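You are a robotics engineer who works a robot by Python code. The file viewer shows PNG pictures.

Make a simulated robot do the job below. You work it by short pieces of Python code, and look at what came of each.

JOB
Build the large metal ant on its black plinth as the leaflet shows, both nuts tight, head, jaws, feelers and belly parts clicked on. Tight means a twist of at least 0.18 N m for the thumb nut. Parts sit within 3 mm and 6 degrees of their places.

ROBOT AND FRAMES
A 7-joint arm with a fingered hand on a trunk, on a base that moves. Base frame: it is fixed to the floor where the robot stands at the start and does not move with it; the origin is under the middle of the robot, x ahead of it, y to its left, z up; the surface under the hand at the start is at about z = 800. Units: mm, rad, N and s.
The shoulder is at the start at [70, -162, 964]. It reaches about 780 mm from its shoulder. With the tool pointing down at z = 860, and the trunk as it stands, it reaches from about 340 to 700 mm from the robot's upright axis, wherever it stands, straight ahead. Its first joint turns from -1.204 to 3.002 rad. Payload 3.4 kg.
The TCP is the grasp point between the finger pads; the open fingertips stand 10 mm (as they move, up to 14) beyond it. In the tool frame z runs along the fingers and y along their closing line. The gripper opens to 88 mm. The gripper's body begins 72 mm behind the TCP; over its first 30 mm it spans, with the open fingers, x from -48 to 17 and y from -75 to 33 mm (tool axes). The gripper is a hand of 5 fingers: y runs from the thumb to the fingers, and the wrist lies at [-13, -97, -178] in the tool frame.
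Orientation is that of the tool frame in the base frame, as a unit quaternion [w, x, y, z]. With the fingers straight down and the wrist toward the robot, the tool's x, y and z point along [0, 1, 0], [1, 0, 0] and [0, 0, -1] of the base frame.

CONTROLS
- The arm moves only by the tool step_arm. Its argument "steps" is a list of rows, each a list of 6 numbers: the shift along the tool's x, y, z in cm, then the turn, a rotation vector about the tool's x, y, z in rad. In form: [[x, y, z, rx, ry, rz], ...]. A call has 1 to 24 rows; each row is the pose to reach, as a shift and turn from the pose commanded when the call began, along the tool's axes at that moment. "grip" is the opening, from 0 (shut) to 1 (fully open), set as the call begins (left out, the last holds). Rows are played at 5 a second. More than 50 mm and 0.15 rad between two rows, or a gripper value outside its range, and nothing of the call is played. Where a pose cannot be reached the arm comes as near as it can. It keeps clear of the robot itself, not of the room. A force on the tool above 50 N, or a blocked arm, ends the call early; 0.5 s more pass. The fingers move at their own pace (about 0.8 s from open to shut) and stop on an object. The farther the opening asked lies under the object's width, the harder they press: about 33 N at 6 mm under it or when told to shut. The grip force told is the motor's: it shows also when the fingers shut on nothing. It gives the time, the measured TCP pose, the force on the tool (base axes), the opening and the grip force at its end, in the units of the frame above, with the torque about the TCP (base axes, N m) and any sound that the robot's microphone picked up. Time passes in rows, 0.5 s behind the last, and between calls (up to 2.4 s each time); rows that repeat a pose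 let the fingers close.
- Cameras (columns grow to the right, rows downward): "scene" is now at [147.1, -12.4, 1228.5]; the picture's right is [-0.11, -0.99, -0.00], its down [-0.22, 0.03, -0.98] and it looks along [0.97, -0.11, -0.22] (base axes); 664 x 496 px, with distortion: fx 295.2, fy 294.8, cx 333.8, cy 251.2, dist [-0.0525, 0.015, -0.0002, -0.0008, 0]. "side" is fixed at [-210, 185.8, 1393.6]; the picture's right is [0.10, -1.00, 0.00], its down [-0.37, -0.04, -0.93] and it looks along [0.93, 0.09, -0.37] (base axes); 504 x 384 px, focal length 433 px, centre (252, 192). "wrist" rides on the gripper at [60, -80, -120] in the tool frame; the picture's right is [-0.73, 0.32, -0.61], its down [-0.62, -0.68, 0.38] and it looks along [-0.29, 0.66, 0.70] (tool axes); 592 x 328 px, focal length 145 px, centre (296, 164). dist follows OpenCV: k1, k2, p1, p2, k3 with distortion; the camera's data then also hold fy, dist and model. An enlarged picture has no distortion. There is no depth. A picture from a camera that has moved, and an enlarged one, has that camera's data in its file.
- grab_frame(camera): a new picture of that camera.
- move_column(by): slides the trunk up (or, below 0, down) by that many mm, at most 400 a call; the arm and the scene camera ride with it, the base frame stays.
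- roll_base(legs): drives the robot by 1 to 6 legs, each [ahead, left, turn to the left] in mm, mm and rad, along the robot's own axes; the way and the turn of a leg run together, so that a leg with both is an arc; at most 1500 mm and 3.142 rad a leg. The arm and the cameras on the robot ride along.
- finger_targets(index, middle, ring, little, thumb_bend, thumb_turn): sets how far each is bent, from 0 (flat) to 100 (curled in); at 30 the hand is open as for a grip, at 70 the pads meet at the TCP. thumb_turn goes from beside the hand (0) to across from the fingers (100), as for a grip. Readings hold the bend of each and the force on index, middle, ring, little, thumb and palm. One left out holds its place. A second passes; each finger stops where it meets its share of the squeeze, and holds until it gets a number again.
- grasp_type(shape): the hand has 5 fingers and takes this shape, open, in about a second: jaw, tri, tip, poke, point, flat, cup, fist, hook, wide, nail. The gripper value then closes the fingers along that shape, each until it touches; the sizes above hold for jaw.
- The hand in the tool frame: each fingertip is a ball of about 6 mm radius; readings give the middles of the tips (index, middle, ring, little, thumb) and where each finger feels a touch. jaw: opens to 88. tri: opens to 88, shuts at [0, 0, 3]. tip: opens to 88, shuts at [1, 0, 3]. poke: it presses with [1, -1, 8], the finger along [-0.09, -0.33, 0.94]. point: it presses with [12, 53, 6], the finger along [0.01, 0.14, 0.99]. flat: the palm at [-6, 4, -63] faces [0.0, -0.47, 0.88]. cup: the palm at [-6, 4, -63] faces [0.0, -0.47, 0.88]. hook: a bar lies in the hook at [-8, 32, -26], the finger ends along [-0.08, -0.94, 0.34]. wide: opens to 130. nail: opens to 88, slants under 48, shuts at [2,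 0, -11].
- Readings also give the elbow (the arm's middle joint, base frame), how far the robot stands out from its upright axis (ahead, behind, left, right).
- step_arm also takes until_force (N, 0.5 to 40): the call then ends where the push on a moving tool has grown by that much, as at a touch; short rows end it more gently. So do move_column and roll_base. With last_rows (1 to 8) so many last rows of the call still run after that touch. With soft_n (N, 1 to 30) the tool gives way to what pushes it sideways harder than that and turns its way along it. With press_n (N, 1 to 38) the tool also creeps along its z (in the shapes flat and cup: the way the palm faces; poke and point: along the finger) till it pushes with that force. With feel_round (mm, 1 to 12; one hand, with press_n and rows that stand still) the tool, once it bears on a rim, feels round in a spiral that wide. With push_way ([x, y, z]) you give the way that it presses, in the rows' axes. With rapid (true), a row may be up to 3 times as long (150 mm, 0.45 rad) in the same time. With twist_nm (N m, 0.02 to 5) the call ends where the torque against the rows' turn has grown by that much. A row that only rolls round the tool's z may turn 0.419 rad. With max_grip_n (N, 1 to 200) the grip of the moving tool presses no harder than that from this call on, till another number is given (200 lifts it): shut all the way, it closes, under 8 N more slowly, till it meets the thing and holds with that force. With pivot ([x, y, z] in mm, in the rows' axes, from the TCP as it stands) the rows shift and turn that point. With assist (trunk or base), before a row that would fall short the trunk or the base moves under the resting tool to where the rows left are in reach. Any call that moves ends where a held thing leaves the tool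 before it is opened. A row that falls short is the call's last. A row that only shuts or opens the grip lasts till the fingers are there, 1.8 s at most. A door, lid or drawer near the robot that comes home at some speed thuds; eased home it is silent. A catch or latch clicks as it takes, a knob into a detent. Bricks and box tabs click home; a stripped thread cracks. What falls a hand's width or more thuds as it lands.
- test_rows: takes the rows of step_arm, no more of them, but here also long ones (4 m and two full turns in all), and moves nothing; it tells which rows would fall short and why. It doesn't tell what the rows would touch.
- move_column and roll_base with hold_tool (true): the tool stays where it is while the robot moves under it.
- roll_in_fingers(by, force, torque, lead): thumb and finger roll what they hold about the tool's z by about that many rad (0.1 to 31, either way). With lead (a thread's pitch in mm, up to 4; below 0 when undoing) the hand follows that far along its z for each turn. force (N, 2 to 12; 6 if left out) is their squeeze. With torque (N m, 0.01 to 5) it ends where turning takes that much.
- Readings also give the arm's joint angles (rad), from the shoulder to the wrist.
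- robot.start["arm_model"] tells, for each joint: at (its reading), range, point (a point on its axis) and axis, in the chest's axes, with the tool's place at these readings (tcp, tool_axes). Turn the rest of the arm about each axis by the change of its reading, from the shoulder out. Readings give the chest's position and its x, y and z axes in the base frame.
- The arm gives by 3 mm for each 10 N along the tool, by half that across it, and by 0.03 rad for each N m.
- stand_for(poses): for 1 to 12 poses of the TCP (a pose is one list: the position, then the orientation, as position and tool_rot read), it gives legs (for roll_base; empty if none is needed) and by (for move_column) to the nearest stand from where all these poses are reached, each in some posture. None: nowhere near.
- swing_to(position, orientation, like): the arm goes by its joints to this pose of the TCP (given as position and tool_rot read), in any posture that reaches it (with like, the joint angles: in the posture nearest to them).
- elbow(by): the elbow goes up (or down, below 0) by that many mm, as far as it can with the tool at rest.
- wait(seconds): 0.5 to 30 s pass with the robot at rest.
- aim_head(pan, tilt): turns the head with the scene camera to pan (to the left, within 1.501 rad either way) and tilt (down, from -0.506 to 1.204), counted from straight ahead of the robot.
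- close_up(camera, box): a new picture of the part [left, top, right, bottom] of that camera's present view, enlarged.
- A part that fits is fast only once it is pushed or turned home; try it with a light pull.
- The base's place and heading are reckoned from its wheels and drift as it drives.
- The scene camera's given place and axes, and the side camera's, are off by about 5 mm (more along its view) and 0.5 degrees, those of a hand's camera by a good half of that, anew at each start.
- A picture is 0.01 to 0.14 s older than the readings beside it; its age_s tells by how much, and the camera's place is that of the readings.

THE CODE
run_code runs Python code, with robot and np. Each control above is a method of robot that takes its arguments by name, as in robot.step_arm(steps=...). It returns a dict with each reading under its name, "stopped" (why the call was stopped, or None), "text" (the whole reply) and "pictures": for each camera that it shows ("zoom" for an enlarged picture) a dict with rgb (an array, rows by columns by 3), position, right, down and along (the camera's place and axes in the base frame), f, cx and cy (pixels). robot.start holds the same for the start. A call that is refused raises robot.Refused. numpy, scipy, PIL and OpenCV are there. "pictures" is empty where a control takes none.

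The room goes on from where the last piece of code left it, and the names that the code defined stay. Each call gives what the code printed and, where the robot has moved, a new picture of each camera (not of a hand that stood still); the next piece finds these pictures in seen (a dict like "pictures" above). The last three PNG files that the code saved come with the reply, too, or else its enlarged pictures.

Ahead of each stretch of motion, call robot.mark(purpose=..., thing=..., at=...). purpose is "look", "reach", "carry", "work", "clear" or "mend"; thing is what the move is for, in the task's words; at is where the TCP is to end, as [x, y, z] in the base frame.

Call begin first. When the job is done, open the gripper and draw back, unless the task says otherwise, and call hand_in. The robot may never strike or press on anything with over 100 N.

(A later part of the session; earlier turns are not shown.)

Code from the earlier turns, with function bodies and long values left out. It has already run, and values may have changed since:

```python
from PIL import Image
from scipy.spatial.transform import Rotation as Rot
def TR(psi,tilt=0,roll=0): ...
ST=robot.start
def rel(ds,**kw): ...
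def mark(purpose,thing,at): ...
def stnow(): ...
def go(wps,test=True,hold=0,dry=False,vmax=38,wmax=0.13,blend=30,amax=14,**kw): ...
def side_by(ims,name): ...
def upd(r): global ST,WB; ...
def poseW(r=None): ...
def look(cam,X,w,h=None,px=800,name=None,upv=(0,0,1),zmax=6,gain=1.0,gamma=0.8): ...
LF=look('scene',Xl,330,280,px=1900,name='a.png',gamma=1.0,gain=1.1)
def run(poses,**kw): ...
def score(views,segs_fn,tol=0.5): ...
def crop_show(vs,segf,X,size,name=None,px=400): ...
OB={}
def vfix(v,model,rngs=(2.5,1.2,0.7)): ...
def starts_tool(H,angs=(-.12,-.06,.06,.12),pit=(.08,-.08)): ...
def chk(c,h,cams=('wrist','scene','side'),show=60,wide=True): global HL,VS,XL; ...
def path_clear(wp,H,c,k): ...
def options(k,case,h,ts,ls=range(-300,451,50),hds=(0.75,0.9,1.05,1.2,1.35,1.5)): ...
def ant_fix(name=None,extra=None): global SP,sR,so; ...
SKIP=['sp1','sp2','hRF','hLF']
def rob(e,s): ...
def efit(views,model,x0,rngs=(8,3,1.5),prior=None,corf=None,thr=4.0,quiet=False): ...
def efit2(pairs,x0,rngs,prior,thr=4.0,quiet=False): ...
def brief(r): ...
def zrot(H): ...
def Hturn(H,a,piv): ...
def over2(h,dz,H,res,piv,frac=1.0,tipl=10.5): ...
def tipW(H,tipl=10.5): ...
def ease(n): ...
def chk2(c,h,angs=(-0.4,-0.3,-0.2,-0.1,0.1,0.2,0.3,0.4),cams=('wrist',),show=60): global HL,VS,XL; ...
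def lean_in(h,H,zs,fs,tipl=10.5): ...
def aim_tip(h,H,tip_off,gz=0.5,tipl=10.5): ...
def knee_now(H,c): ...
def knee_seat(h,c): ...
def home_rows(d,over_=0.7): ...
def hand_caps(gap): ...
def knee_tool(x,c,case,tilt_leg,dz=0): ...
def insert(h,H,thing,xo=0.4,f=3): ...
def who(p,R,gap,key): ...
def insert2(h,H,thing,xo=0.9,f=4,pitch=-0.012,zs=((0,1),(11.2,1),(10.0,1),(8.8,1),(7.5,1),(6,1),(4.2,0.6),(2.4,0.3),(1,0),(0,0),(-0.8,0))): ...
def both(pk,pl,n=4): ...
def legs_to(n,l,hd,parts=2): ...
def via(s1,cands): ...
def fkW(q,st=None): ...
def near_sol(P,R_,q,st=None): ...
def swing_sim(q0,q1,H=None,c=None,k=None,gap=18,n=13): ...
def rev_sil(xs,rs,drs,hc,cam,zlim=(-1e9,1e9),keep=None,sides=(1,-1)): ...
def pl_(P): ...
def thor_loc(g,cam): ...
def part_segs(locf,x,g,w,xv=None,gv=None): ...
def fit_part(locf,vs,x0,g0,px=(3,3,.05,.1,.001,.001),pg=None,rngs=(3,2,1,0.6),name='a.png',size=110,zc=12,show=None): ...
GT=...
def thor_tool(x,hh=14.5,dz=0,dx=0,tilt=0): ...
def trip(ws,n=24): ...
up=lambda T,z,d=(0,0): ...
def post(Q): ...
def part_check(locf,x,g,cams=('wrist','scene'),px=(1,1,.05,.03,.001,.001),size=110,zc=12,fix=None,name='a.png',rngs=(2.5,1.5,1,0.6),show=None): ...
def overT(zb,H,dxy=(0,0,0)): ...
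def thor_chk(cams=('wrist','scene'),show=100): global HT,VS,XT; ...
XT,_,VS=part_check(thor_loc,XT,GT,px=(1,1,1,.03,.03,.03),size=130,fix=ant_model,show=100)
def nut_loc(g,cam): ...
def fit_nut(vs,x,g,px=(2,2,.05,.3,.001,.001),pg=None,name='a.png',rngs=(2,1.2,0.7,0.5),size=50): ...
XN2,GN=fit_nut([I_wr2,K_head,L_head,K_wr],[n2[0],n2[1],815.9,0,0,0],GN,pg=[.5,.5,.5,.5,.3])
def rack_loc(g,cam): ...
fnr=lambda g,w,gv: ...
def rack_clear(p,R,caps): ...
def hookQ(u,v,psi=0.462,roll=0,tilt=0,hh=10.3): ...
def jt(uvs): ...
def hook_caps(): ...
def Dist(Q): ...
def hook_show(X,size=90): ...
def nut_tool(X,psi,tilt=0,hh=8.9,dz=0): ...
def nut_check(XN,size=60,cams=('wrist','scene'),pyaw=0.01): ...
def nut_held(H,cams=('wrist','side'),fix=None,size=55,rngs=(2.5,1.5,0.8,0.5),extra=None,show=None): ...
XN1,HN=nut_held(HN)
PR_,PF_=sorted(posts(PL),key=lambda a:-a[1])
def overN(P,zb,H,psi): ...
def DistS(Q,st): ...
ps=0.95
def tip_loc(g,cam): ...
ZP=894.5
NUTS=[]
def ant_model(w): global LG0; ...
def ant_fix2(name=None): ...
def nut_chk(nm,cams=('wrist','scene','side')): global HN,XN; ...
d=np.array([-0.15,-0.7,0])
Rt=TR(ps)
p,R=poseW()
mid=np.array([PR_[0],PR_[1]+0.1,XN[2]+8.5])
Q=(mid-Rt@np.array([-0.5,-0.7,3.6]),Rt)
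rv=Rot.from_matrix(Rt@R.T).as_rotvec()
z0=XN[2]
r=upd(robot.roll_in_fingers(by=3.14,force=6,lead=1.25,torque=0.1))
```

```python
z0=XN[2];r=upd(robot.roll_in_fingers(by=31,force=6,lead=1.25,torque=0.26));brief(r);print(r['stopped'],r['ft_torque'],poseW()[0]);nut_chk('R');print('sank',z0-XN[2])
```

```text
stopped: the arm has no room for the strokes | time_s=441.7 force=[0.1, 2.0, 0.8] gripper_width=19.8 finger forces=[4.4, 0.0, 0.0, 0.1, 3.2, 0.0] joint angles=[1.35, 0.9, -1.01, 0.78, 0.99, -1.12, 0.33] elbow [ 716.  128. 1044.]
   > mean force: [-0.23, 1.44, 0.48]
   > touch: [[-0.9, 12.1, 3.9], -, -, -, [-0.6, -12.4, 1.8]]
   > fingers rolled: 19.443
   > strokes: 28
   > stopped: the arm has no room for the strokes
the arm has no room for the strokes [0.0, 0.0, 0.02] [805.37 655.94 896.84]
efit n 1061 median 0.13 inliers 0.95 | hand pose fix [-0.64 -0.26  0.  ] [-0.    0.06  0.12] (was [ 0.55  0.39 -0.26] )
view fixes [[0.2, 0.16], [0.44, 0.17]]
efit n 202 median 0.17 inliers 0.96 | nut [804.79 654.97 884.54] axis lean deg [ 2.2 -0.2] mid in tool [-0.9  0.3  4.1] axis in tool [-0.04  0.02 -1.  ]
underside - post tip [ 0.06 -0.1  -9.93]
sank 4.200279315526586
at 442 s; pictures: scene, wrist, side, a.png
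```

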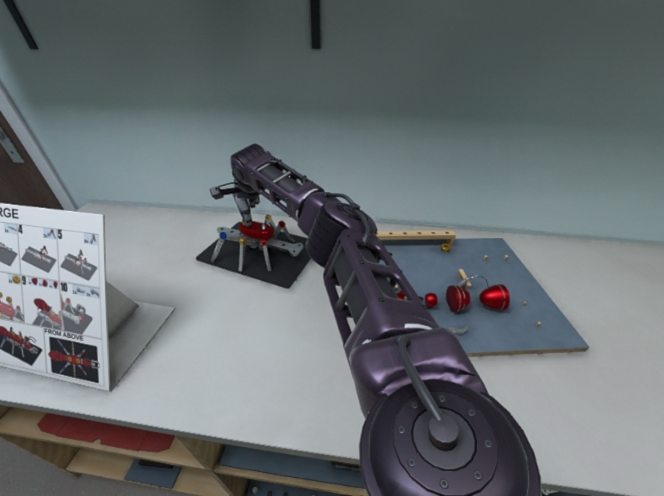

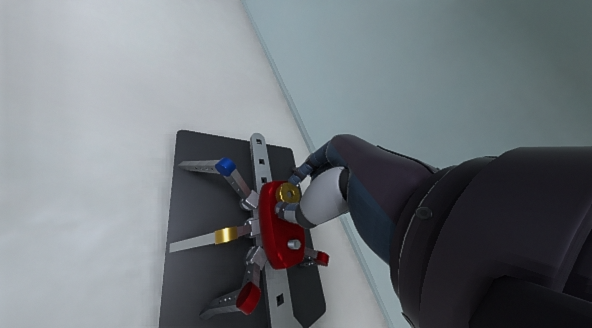

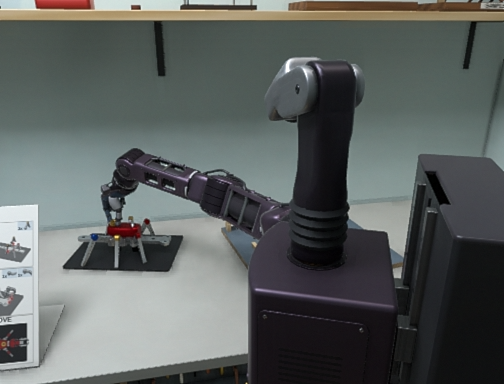

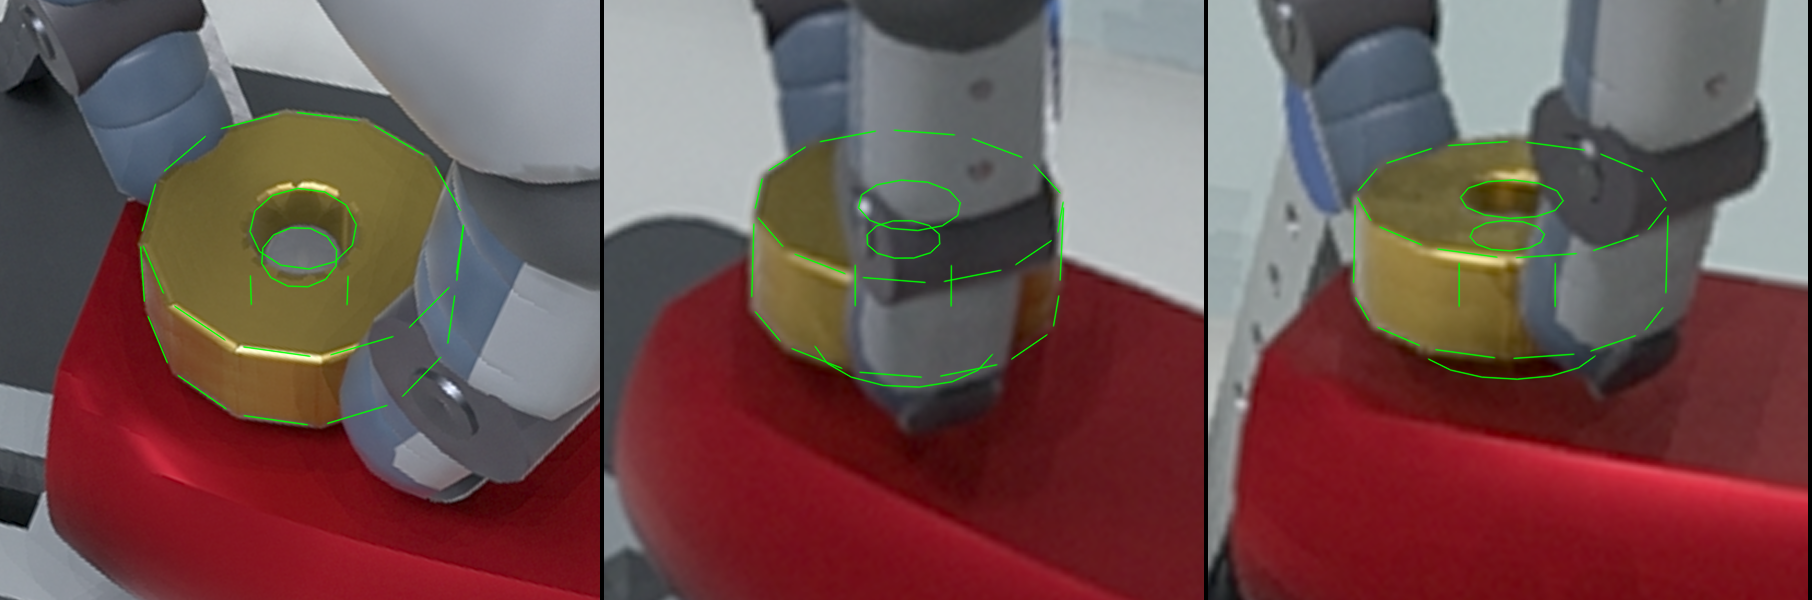

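```python
for a in (0.3,0.5,0.7,-0.3,-0.5): print(a,robot.test_rows(steps=[[0,0,0,0,0,a*f] for f in (0.25,0.5,0.75,1)])['text'].split('\n')[0][:120])
print(ST['text'])
```

```text
0.3 every row is in reach
0.5 every row is in reach
0.7 every row is in reach
-0.3 every row is in reach
-0.5 every row is in reach
time_s: 441.7
position: [831.2, 631.1, 897.1]
tool_rot: [0.003, 0.322, 0.947, 0.002]
force: [0.1, 2.0, 0.8]
mean force: [-0.23, 1.44, 0.48]
ft_torque: [0.0, 0.0, 0.02]
gripper_width: 19.8
finger_force: 3.9
shape: tip
bend: [59.0, 99.0, 100.0, 100.0, 60.0, 100.0]
finger forces: [4.4, 0.0, 0.0, 0.1, 3.2, 0.0]
fingertips: [[0.8, 16.7, 4.2], [-7.1, -2.9, -47.4], [-21.7, -4.1, -51.9], [-29.1, -5.7, -57.7], [-0.2, -17.5, 2.1]]
touch: [[-0.9, 12.1, 3.9], -, -, -, [-0.6, -12.4, 1.8]]
joint angles: [1.353, 0.899, -1.007, 0.777, 0.99, -1.117, 0.326]
elbow: [663.8, 310.9, 1044.3]
trunk travel left (down, up): [-560.0, 380.0]
robot x, y, heading: [234.2, 99.4, 1.409]
stands out: [660.0, 261.0, 261.0, 557.0]
chest position: [236.3, 101.2, 1073.5]
chest axes: [[0.1627, 0.9867, -0.0012], [-0.9867, 0.1627, 0.0023], [0.0025, 0.0008, 1.0]]
head pan, tilt: [-1.014, 0.665]
fingers rolled: 19.443
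strokes: 28
stopped: the arm has no room for the strokes
at 442 s; pictures: scene, wrist, side
```

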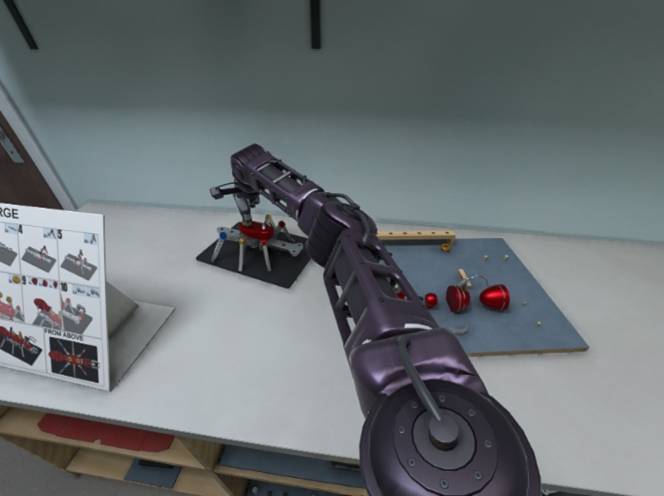

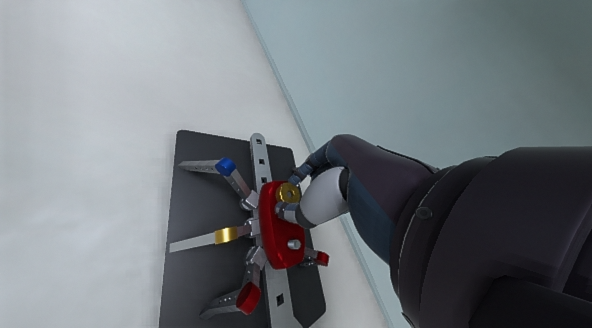

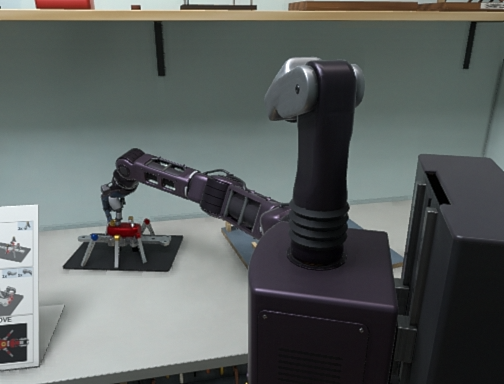

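```python
import inspect
print(ST['text'])
print(poseW(), stnow())
X=np.array([PR_[0],PR_[1],890])
vs=[look(cm,X,90,70,px=620,gamma=0.7) for cm in ('wrist','scene','side')]
side_by([v['rgb'] for v in vs],'a.png')
print(GN)
Image.fromarray(LF['rgb']).save('b.png')
```

```text
time_s: 441.7
position: [831.2, 631.1, 897.1]
tool_rot: [0.003, 0.322, 0.947, 0.002]
force: [0.1, 2.0, 0.8]
mean force: [-0.23, 1.44, 0.48]
ft_torque: [0.0, 0.0, 0.02]
gripper_width: 19.8
finger_force: 3.9
shape: tip
bend: [59.0, 99.0, 100.0, 100.0, 60.0, 100.0]
finger forces: [4.4, 0.0, 0.0, 0.1, 3.2, 0.0]
fingertips: [[0.8, 16.7, 4.2], [-7.1, -2.9, -47.4], [-21.7, -4.1, -51.9], [-29.1, -5.7, -57.7], [-0.2, -17.5, 2.1]]
touch: [[-0.9, 12.1, 3.9], -, -, -, [-0.6, -12.4, 1.8]]
joint angles: [1.353, 0.899, -1.007, 0.777, 0.99, -1.117, 0.326]
elbow: [663.8, 310.9, 1044.3]
trunk travel left (down, up): [-560.0, 380.0]
robot x, y, heading: [234.2, 99.4, 1.409]
stands out: [660.0, 261.0, 261.0, 557.0]
chest position: [236.3, 101.2, 1073.5]
chest axes: [[0.1627, 0.9867, -0.0012], [-0.9867, 0.1627, 0.0023], [0.0025, 0.0008, 1.0]]
head pan, tilt: [-1.014, 0.665]
fingers rolled: 19.443
strokes: 28
stopped: the arm has no room for the strokes
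(array([804.2 , 655.25, 897.1 ]), array([[-0.81,  0.58,  0.  ],
       [ 0.58,  0.81,  0.  ],
       [-0.  ,  0.  , -1.  ]])) (np.float64(246.52317499731123), np.float64(34.05048212271141), np.float64(1.442686866582709), 1073.5)
[13.02 13.06  4.08  7.56  4.27]
at 442 s; pictures: a.png, b.png
```

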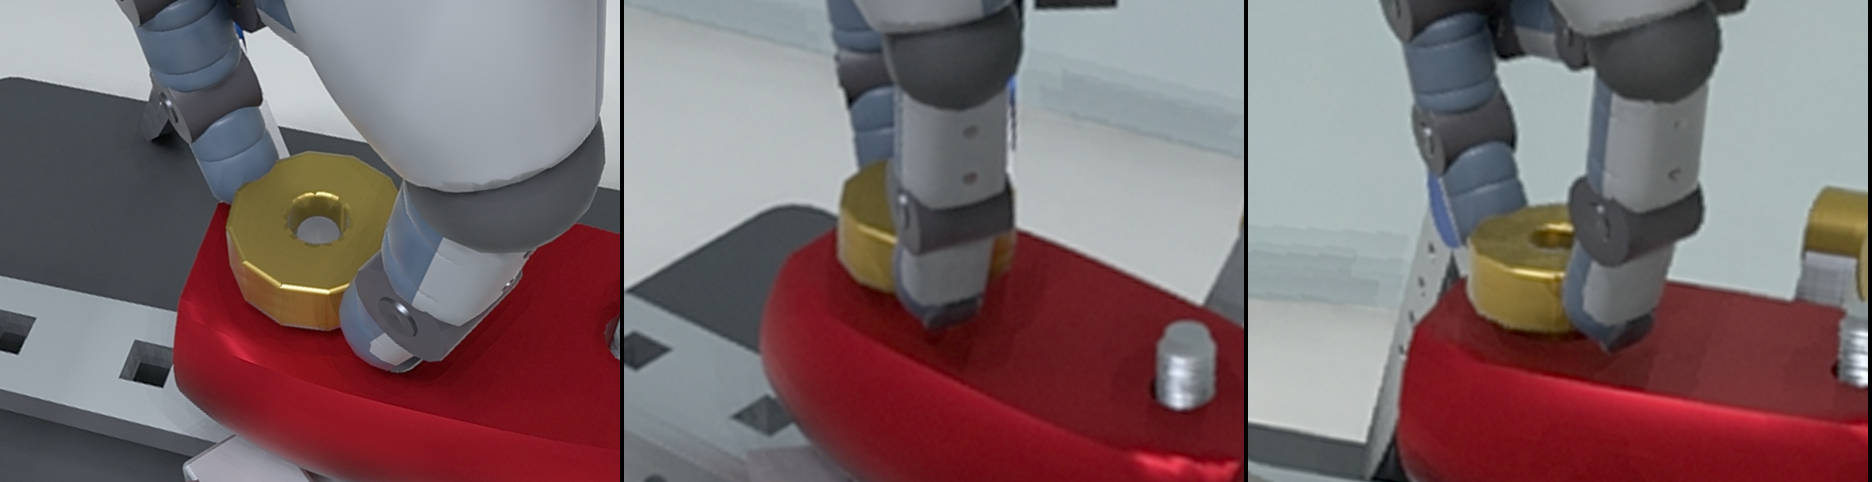

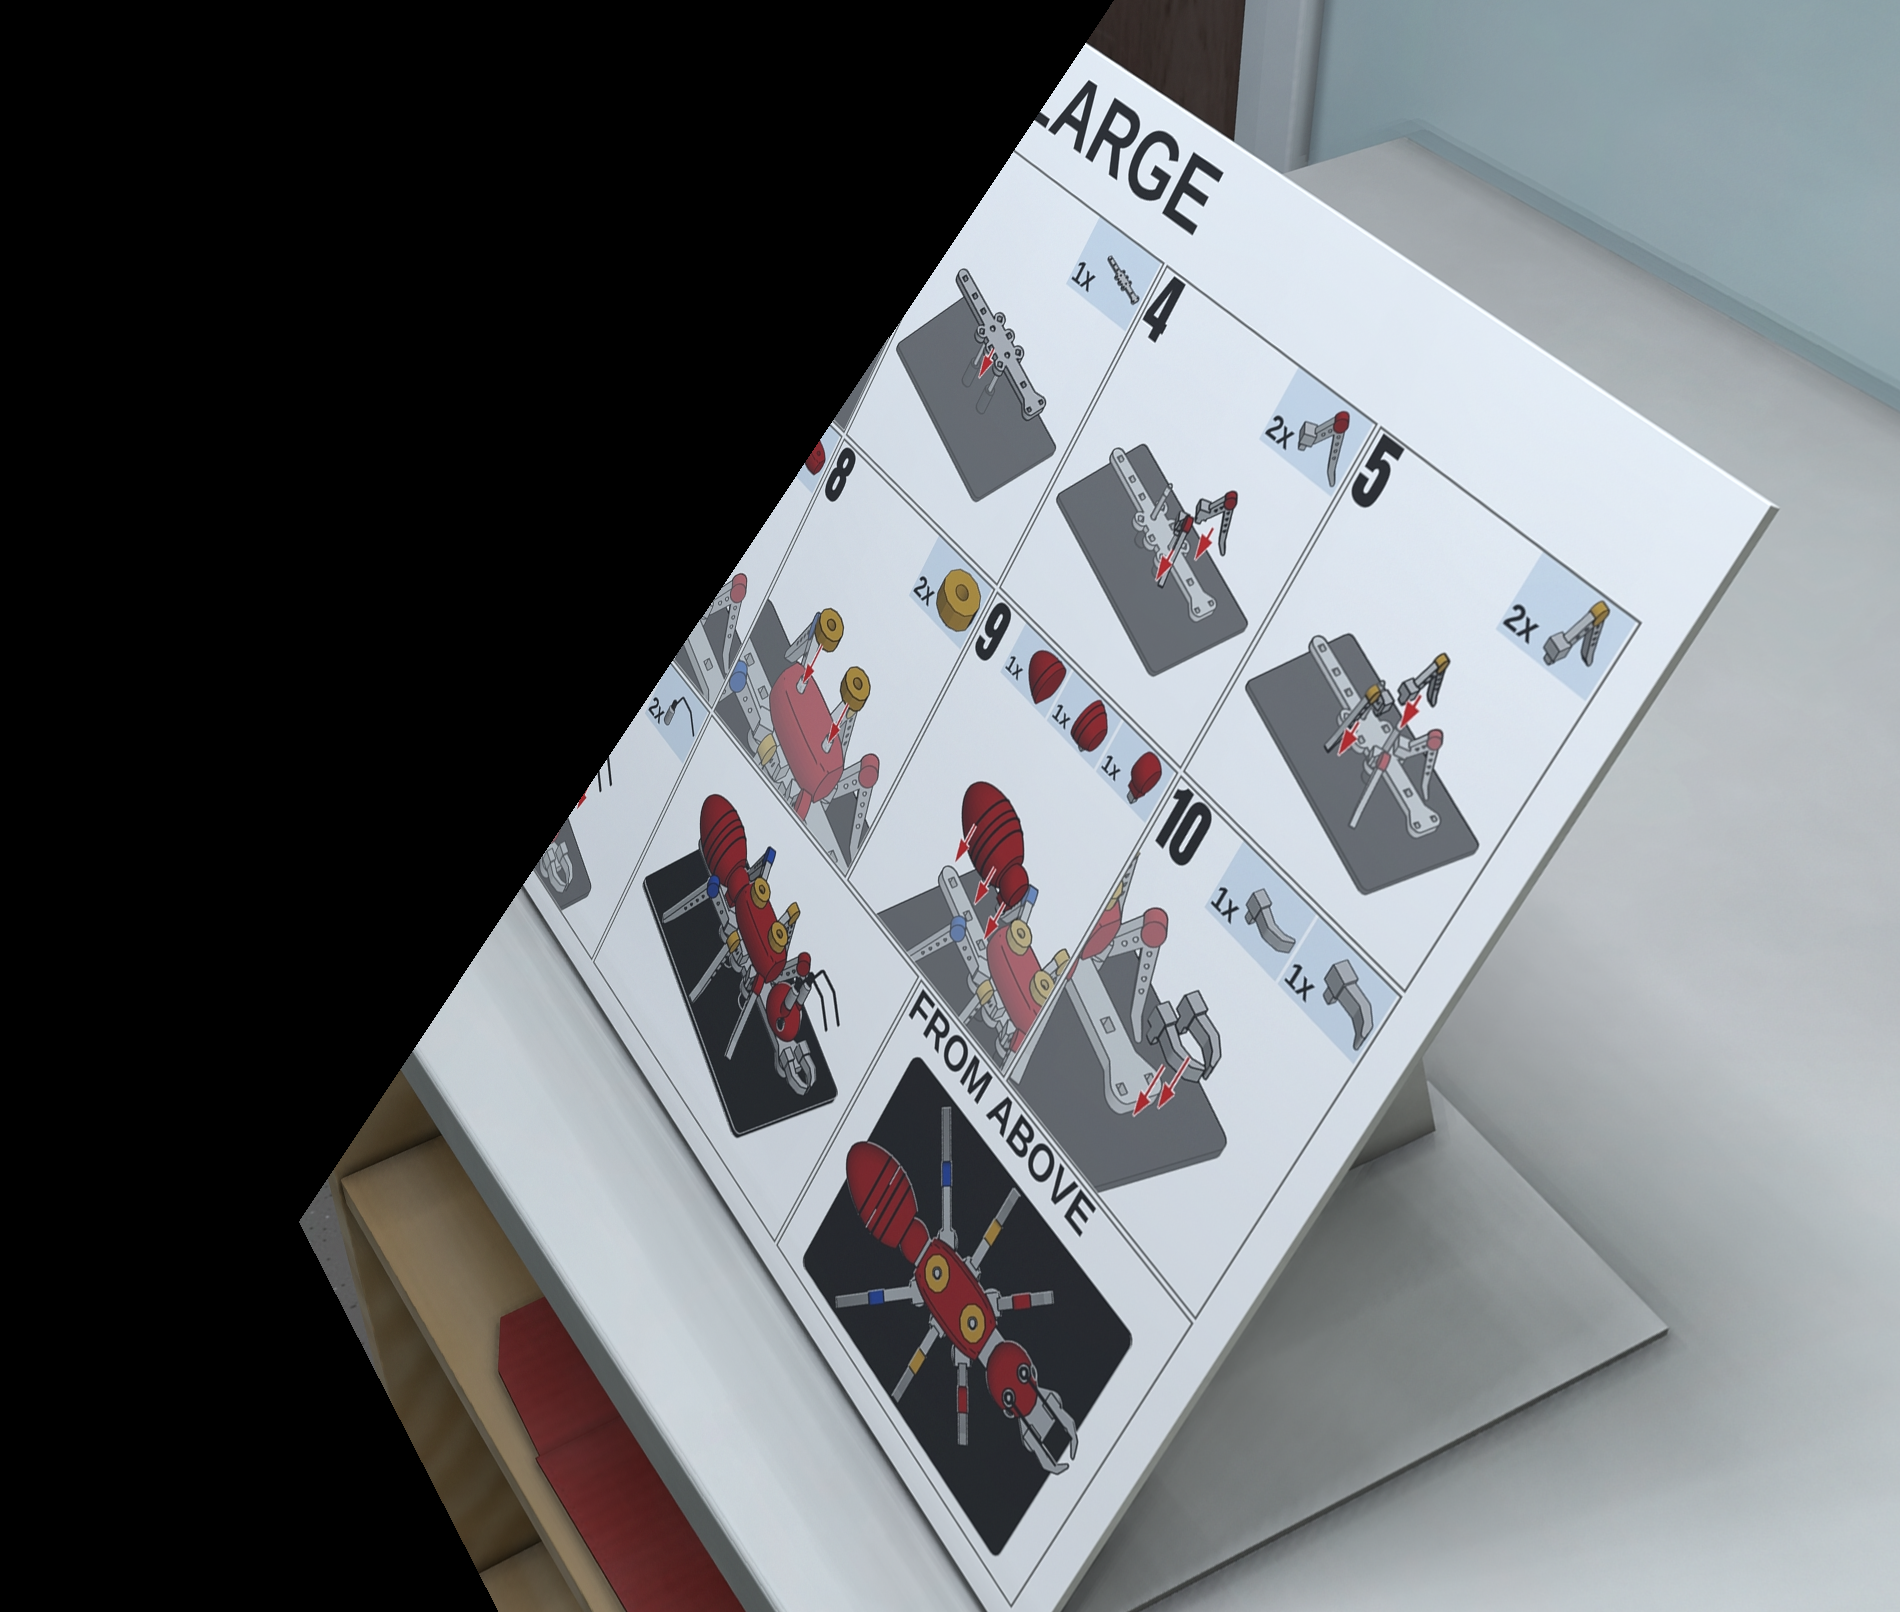

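```python
mark('work','rear thumb nut: tighten',poseW()[0])
r=upd(robot.step_arm(steps=[[0]*6]*4,grip=0,max_grip_n=28));brief(r);print(r['ft_torque'],r['fingertips'],r.get('mean force'))
T0=np.array(r['ft_torque'])
rows=[[0,0,0,0,0,0.04*(i+1)] for i in range(17)]
if min(r['finger forces'][0],r['finger forces'][4])>12:
    r=upd(robot.step_arm(steps=rows,twist_nm=0.26,pivot=[-0.5,0,4]));print(r['text'])
X=np.array([PR_[0],PR_[1],890])
vs=[look(cm,X,90,70,px=620,gamma=0.7) for cm in ('wrist','scene','side')]
side_by([v['rgb'] for v in vs],'a.png')
```

```text
stopped: no | time_s=442.8 force=[-3.8, 1.0, 0.0] gripper_width=18.6 finger forces=[21.7, 0.0, 0.0, 0.0, 21.9, 0.0] joint angles=[1.35, 0.9, -1.01, 0.77, 0.99, -1.12, 0.32] elbow [ 718.  130. 1042.]
   > mean force: [-1.34, 1.77, 0.08]
   > touch: [[0.2, 11.8, 4.0], -, -, -, [0.1, -12.1, 2.2]]
[-0.01, -0.01, 0.0] [[0.8, 14.2, 2.5], [-6.1, -1.9, -49.3], [-21.1, -3.9, -54.4], [-30.6, -4.5, -59.4], [1.6, -15.6, 1.4]] [-1.34, 1.77, 0.08]
time_s: 448.0
position: [833.9, 637.1, 896.8]
tool_rot: [-0.002, 0.577, 0.817, 0.003]
force: [7.7, 10.7, -2.2]
ft_torque: [0.03, -0.02, 0.06]
gripper_width: 13.8
finger_force: 28.6
shape: tip
bend: [71.0, 100.0, 100.0, 100.0, 81.0, 100.0]
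finger forces: [23.0, 0.0, 0.0, 0.1, 0.0, 0.1]
fingertips: [[1.4, 5.7, 0.4], [-6.1, -1.9, -49.3], [-21.1, -3.9, -54.4], [-30.6, -4.5, -59.4], [8.5, 10.2, -6.9]]
touch: [[2.6, 6.0, 0.3], -, -, -, -]
joint angles: [1.422, 0.745, -1.068, 0.641, 0.667, -1.306, 0.937]
elbow: [633.9, 351.5, 1051.7]
joints allow a turn about the tool's z of: [0.175, -0.873]
trunk travel left (down, up): [-560.0, 380.0]
robot x, y, heading: [234.2, 99.4, 1.409]
stands out: [661.0, 261.0, 261.0, 547.0]
chest position: [240.0, 102.4, 1074.3]
chest axes: [[0.1631, 0.9866, -0.0039], [-0.9866, 0.1632, 0.004], [0.0046, 0.0032, 1.0]]
head pan, tilt: [-1.014, 0.665]
stopped in row 16: the held thing left the tool; the commanded pose is now the measured one
at 453 s; pictures: scene, wrist, side, a.png
```

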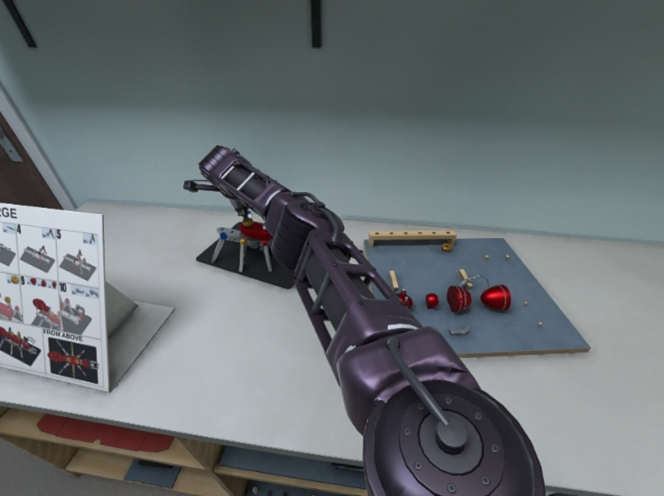

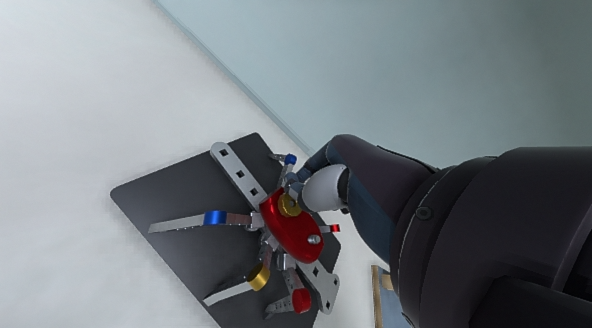

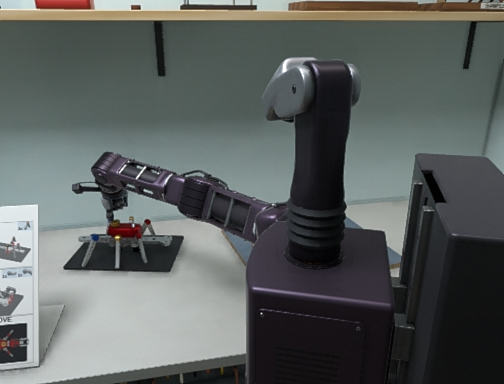

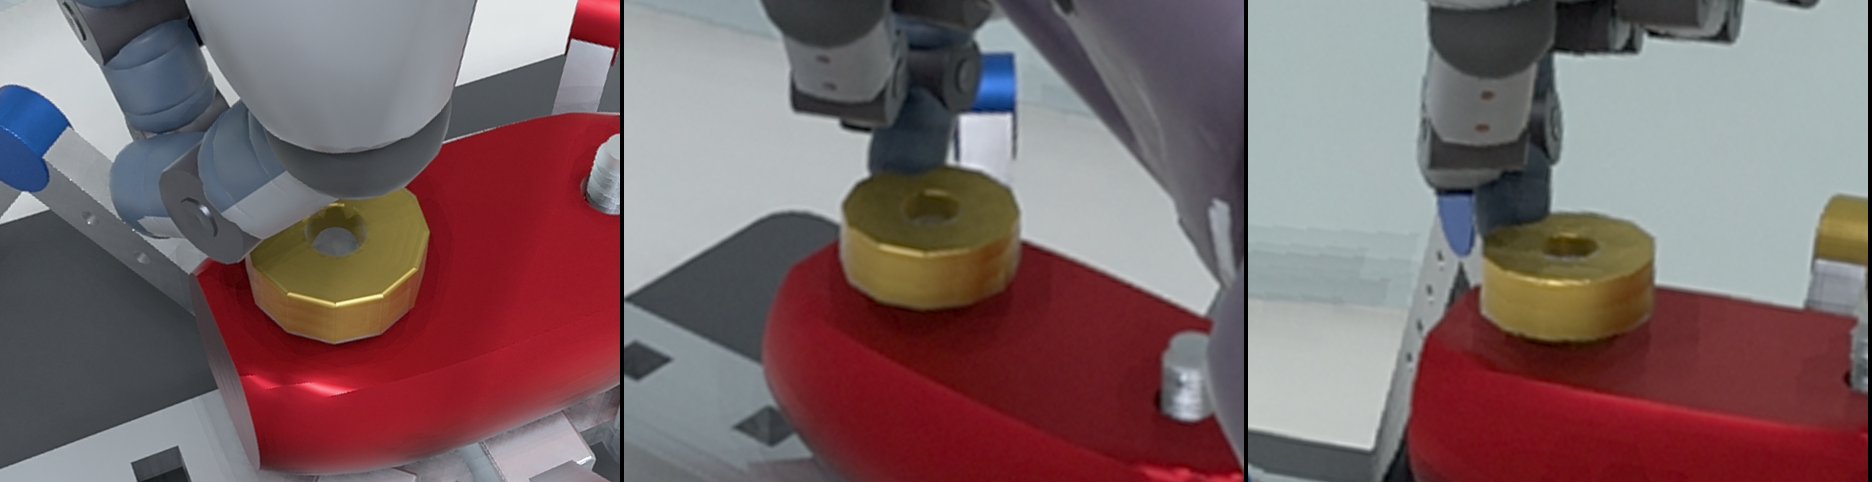

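```python
print(OB.keys(), NUTS, SKIP, XT, GT)
print(poseW())
```

```text
dict_keys(['B1', 'B2', 'Y1', 'Y2', 'R1', 'R2', 'rack', 'head', 'waist', 'bel1', 'bel2', 'thorax', 'fe2', 'fe1', 'spine', 'posts', 'pin150', 'pin463']) [] ['sp1', 'sp2', 'hRF', 'hLF', 'hRM', 'hLM', 'hLR', 'hRR'] [806.19 631.55 859.35   1.62   0.    -0.  ] [41.92 25.9  12.91 23.15 15.79  3.27  4.58 24.04]
(array([807.52, 662.01, 896.33]), array([[-0.37,  0.93,  0.  ],
       [ 0.93,  0.37,  0.01],
       [ 0.01,  0.  , -1.  ]]))
at 453 s; pictures: none, as the robot has not moved
```

```python
mark('mend','rear thumb nut: grip anew, lower',[PR_[0],PR_[1],908])
r=upd(robot.finger_targets(index=54));brief(r);print(r['fingertips'],poseW()[0])
p,R=poseW()
Rt=TR(1.1);pt=np.array([PR_[0],PR_[1],908])-Rt@np.array([-0.3,-1.5,0])
print(trip([(p+[0,0,8],R),(pt,Rt)]))
r=go([(p+[0,0,9],R),(pt,Rt)],blend=6)
print(r['text'])
```

```text
stopped: no | time_s=454.7 force=[0.1, -0.3, -0.3] gripper_width=1.4 finger forces=[0.0, 0.0, 0.0, 0.0, 0.1, 0.0] joint angles=[1.42, 0.74, -1.07, 0.64, 0.67, -1.31, 0.94] elbow [ 701.  177. 1050.]
   > mean force: [2.54, 3.69, -0.83]
[[2.9, 24.6, 3.2], [-7.2, -0.7, -49.1], [-21.1, -3.9, -54.4], [-30.6, -4.5, -59.4], [6.8, 18.1, -10.8]] [805.62 659.08 898.  ]
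every row is in reach
stopped: no | time_s=456.9 force=[0.7, -0.3, 0.3] gripper_width=1.5 finger forces=[0.1, 0.1, 0.0, 0.0, 0.0, 0.0] joint angles=[1.36, 0.88, -0.92, 0.71, 1.05, -1.13, 0.08] elbow [ 717.  134. 1045.]
   at [804.12 656.71 907.5 ] off [-1.03  0.2  -0.5 ] deg [-0.03 -0.27  0.16]
time_s: 456.9
position: [830.3, 632.3, 908.6]
tool_rot: [0.002, 0.249, 0.968, 0.001]
force: [0.7, -0.3, 0.3]
ft_torque: [-0.02, 0.0, -0.01]
gripper_width: 1.5
finger_force: 0.1
shape: fingers
bend: [53.0, 100.0, 100.0, 100.0, 93.0, 97.0]
finger forces: [0.1, 0.1, 0.0, 0.0, 0.0, 0.0]
fingertips: [[5.4, 24.6, 3.2], [-7.0, -2.4, -48.8], [-21.1, -3.9, -54.4], [-30.6, -4.5, -59.4], [5.6, 18.8, -14.1]]
joint angles: [1.363, 0.88, -0.918, 0.709, 1.047, -1.131, 0.08]
elbow: [663.4, 316.7, 1045.0]
joints allow a turn about the tool's z of: [0.873, -0.175]
trunk travel left (down, up): [-560.0, 380.0]
robot x, y, heading: [234.2, 99.4, 1.409]
stands out: [668.0, 261.0, 261.0, 557.0]
chest position: [237.1, 100.0, 1074.7]
chest axes: [[0.1627, 0.9867, -0.0009], [-0.9867, 0.1627, 0.0025], [0.0026, 0.0005, 1.0]]
head pan, tilt: [-1.014, 0.665]
at 457 s; pictures: scene, wrist, side
```

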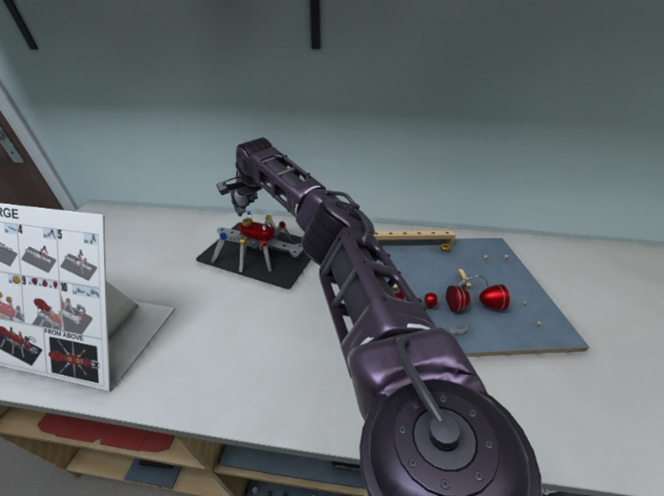

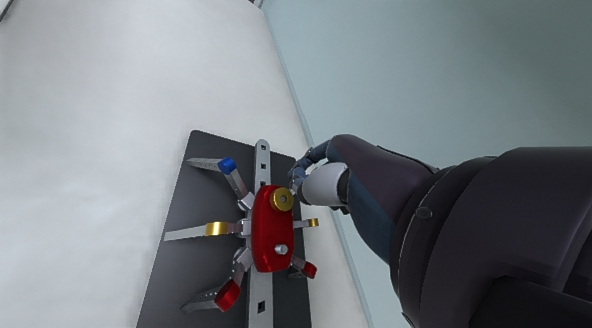

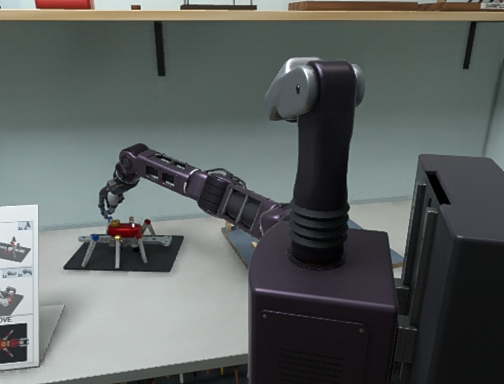

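```python
r=rel([[0.8,-0.2,7]])
r=upd(robot.grasp_type(shape='tri'));SHAPE='tri';brief(r);print(r['fingertips'])
v=ant_fix2()
X=np.array([PR_[0],PR_[1],890]);vs=[look(cm,X,70 if cm=='wrist' else 160,70 if cm=='wrist' else 110,px=800 if cm=='wrist' else 1100,gamma=0.7) for cm in ('wrist','scene','side')]
print([vfix(v,ant_model).tolist() for v in vs[1:]])
fn=lambda y,w,yv:part_segs(nut_loc,y,GN,w,yv)
best=None
for a in np.arange(0,0.52,0.1):
    y=np.array([PR_[0],PR_[1],884.7,a,0,0]);y=efit2([(v,fn) for v in vs],y,(1.5,0.8,0.5),(1,1,1,.3,.01,.01),quiet=True);s=score(vs,lambda w:fn(y,w,y),0.25)
    if best is None or s>best[0]: best=(s,y)
XNR=best[1];print(XNR,np.degrees(XNR[3])%30, 'before',XN)
crop_show(vs,lambda w:fn(XNR,w,XNR),XNR[:3]+[0,0,6],50,'a.png',px=600)
print(poseW())
```

```text
stopped: no | time_s=457.6 force=[-0.2, 0.5, -0.1] gripper_width=1.5 finger forces=[0.0, 0.0, 0.1, 0.0, 0.1, 0.0] joint angles=[1.39, 0.87, -0.92, 0.69, 1.04, -1.14, 0.07] elbow [ 713.  136. 1051.]
   at [805.44 657.57 914.09]
stopped: no | time_s=458.5 force=[0.1, 0.5, 0.1] gripper_width=81.4 finger forces=[0.0, 0.0, 0.0, 0.0, 0.0, 0.0] joint angles=[1.38, 0.87, -0.92, 0.69, 1.04, -1.14, 0.07] elbow [ 713.  136. 1051.]
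[[6.5, 46.4, 3.2], [-7.9, 47.2, 3.4], [-21.2, -4.5, -49.3], [-31.8, -5.6, -54.8], [0.1, -44.8, 3.0]]
efit n 1079 median 0.14 inliers 0.94 | hand pose fix [ 0.76  1.27 -0.13] [-0.04  0.09 -0.15] (was [-0.32 -0.29 -0.21] )
[[2.01, -0.39], [1.76, -1.47]]
[804.81 654.88 884.93   0.66  -0.     0.01] 7.651687352422968 before [804.79 654.97 884.54   2.49  -0.03   0.02]
(array([806.57, 659.07, 913.97]), array([[-0.89,  0.46,  0.  ],
       [ 0.46,  0.89, -0.  ],
       [-0.  , -0.  , -1.  ]]))
at 479 s; pictures: scene, wrist, side, a.png
```

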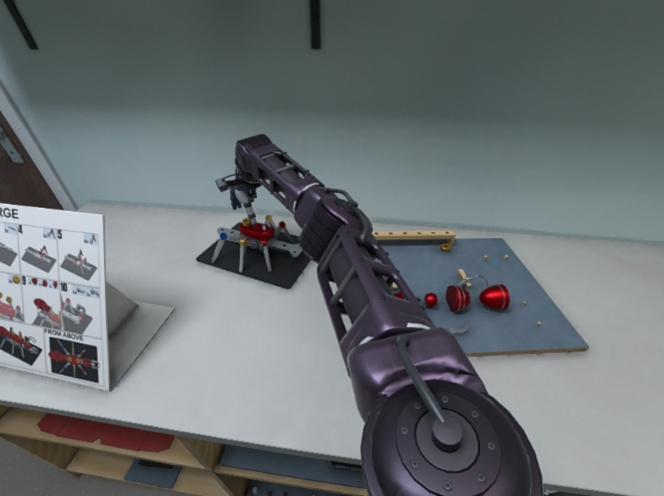

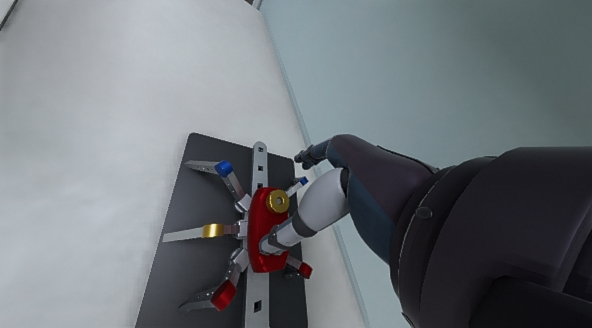

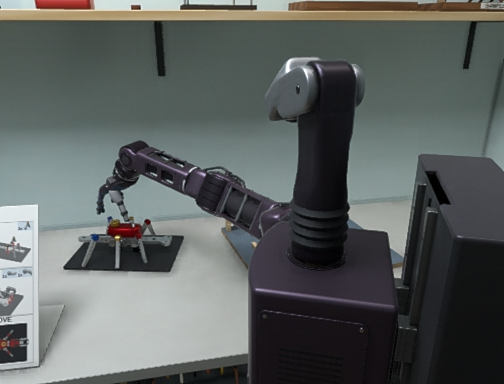

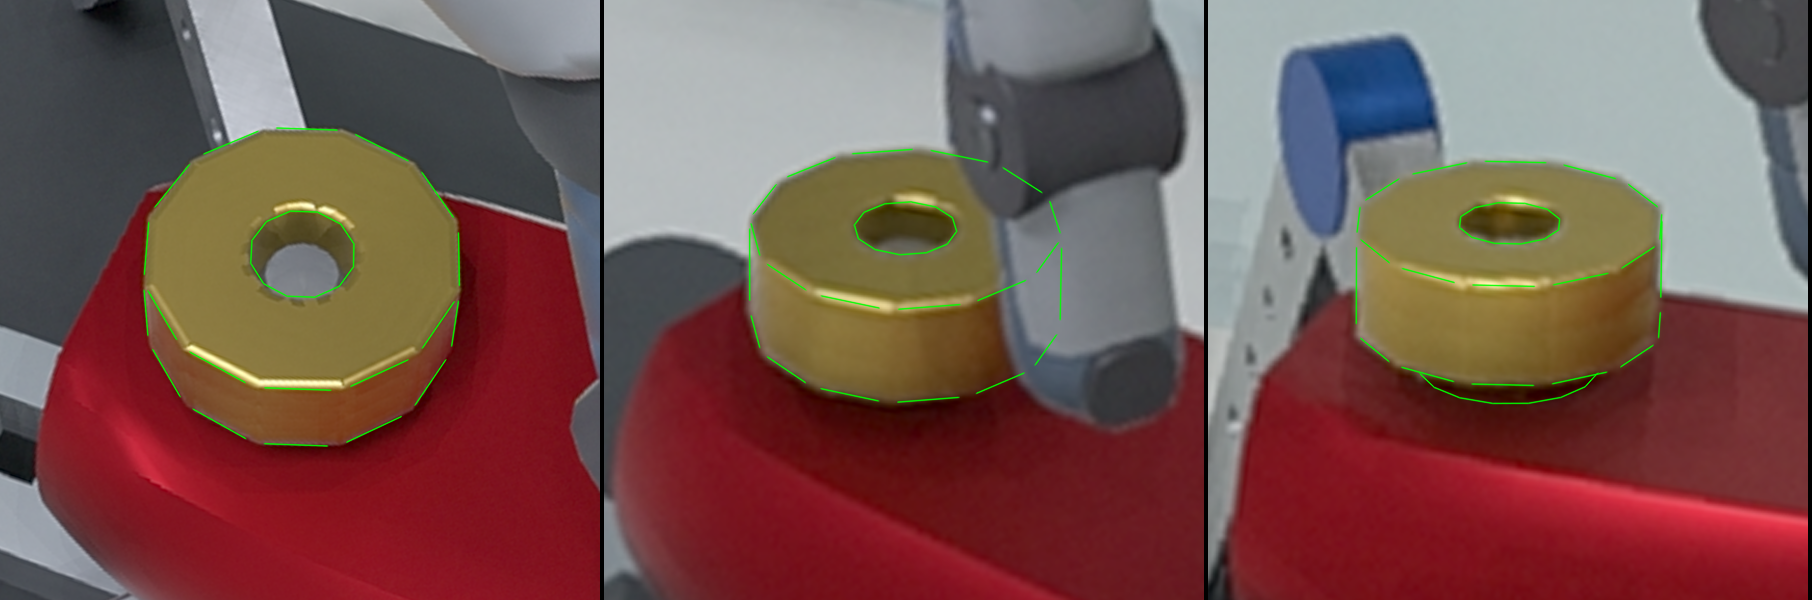

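```python
Rt=TR(1.1);pt=np.array([XNR[0],XNR[1],895.6])-Rt@np.array([-0.2,-0.5,0])
mark('reach','rear thumb nut',pt)
p,R=poseW()
r=run([(pt+[0,0,14],Rt),(pt+[0,0,10],Rt),(pt+[0,0,4],Rt),(pt,Rt)],grip=38/88)
print(r['fingertips'])
v=ant_fix2();p,R=poseW();print('nut axis in tool',R.T@(np.array([XNR[0],XNR[1],893.5])-p),p)
X=np.array([PR_[0],PR_[1],890])
vs=[look(cm,X,90,70,px=620,gamma=0.7) for cm in ('wrist','scene','side')]
side_by([v['rgb'] for v in vs],'a.png')
```

```text
stopped: no | time_s=481.7 force=[0.1, 0.3, -0.1] gripper_width=35.4 finger forces=[0.0, 0.0, 0.0, 0.0, 0.0, 0.0] joint angles=[1.32, 0.91, -0.91, 0.76, 1.05, -1.12, 0.11] elbow [ 714.  125. 1040.]
   at [803.35 652.74 897.57] off [-1.5  -2.67  1.97] deg [0.35 0.02 0.03]
[[6.3, 24.4, 4.0], [-6.8, 24.2, 3.3], [-21.0, -6.5, -47.1], [-30.7, -6.8, -51.7], [-0.2, -24.8, 1.8]]
efit n 997 median 0.12 inliers 0.92 | hand pose fix [ 0.42  1.82 -0.19] [-0.06  0.11 -0.18] (was [-0.27  0.25 -0.33] )
nut axis in tool [-0.49  0.84  4.21] [803.99 654.33 897.71]
at 482 s; pictures: scene, wrist, side, a.png
```

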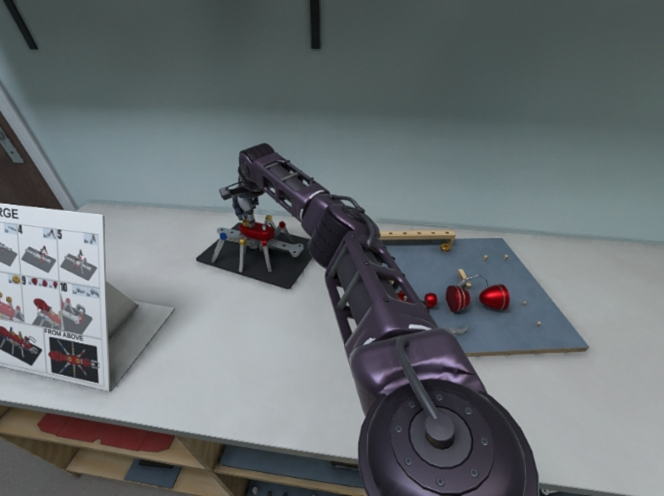

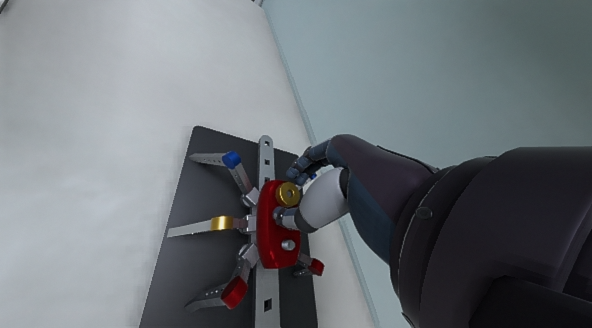

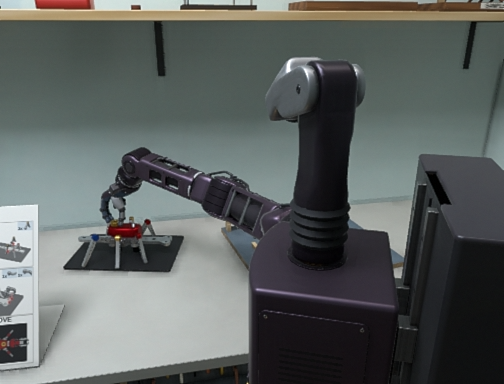

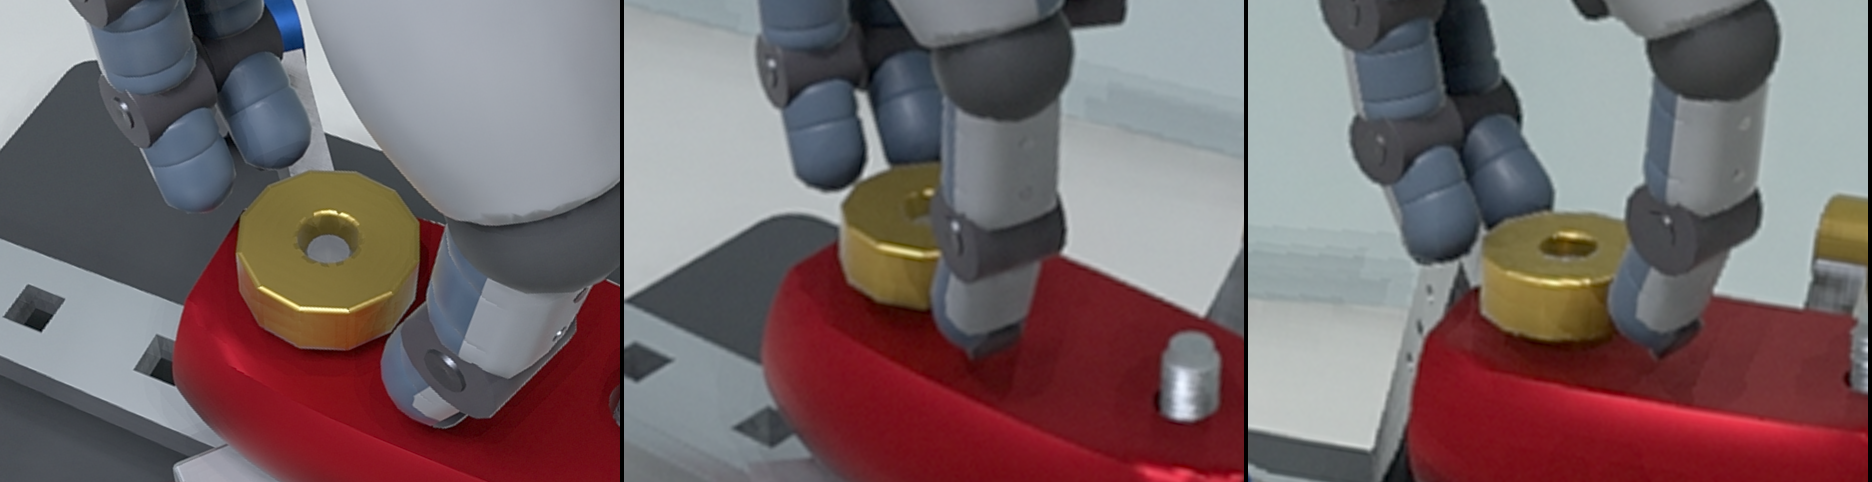

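```python
r=rel([[0.7,0.9,-3.2]],grip=33/88)
r=rel([[0,0,0]]*4,grip=0,max_grip_n=24)
print(r['fingertips'],r['ft_torque'],r.get('touch'))
v=ant_fix2();p,R=poseW();ax=R.T@(np.array([XNR[0],XNR[1],893.5])-p);print('nut axis in tool',ax,p)
X=np.array([PR_[0],PR_[1],890])
vs=[look(cm,X,90,70,px=620,gamma=0.7) for cm in ('wrist','scene','side')]
side_by([v['rgb'] for v in vs],'a.png')
```

```text
stopped: no | time_s=482.4 force=[-2.2, -2.2, 0.1] gripper_width=29.5 finger forces=[0.1, 0.1, 0.0, 0.0, 1.7, 0.1] joint angles=[1.32, 0.9, -0.91, 0.74, 1.05, -1.11, 0.1] elbow [ 713.  126. 1037.]
   > touch: [-, -, -, -, [0.1, -12.0, 1.2]]
   at [802.96 654.26 894.69]
stopped: no | time_s=484.5 force=[0.5, 0.3, 0.9] gripper_width=14.1 finger forces=[13.0, 16.4, 0.0, 0.0, 16.6, 0.0] joint angles=[1.32, 0.9, -0.91, 0.74, 1.05, -1.11, 0.1] elbow [ 713.  126. 1037.]
   > mean force: [-0.17, 1.16, -0.04]
   > touch: [[5.9, 9.2, 3.1], [-5.5, 11.0, 3.5], -, -, [1.6, -12.8, 1.9]]
   at [804.34 655.   895.34]
[[8.3, 10.9, 2.3], [-9.0, 13.3, 3.1], [-20.9, -6.6, -53.9], [-31.0, -6.2, -57.5], [1.1, -17.4, 2.7]] [0.02, 0.0, 0.01] [[5.9, 9.2, 3.1], [-5.5, 11.0, 3.5], None, None, [1.6, -12.8, 1.9]]
efit n 1007 median 0.13 inliers 0.94 | hand pose fix [ 1.65  0.81 -0.89] [ 0.02  0.13 -0.22] (was [ 0.49 -0.31  0.04] )
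nut axis in tool [-0.02 -1.45  0.91] [805.46 656.17 894.41]
at 485 s; pictures: scene, wrist, side, a.png
```

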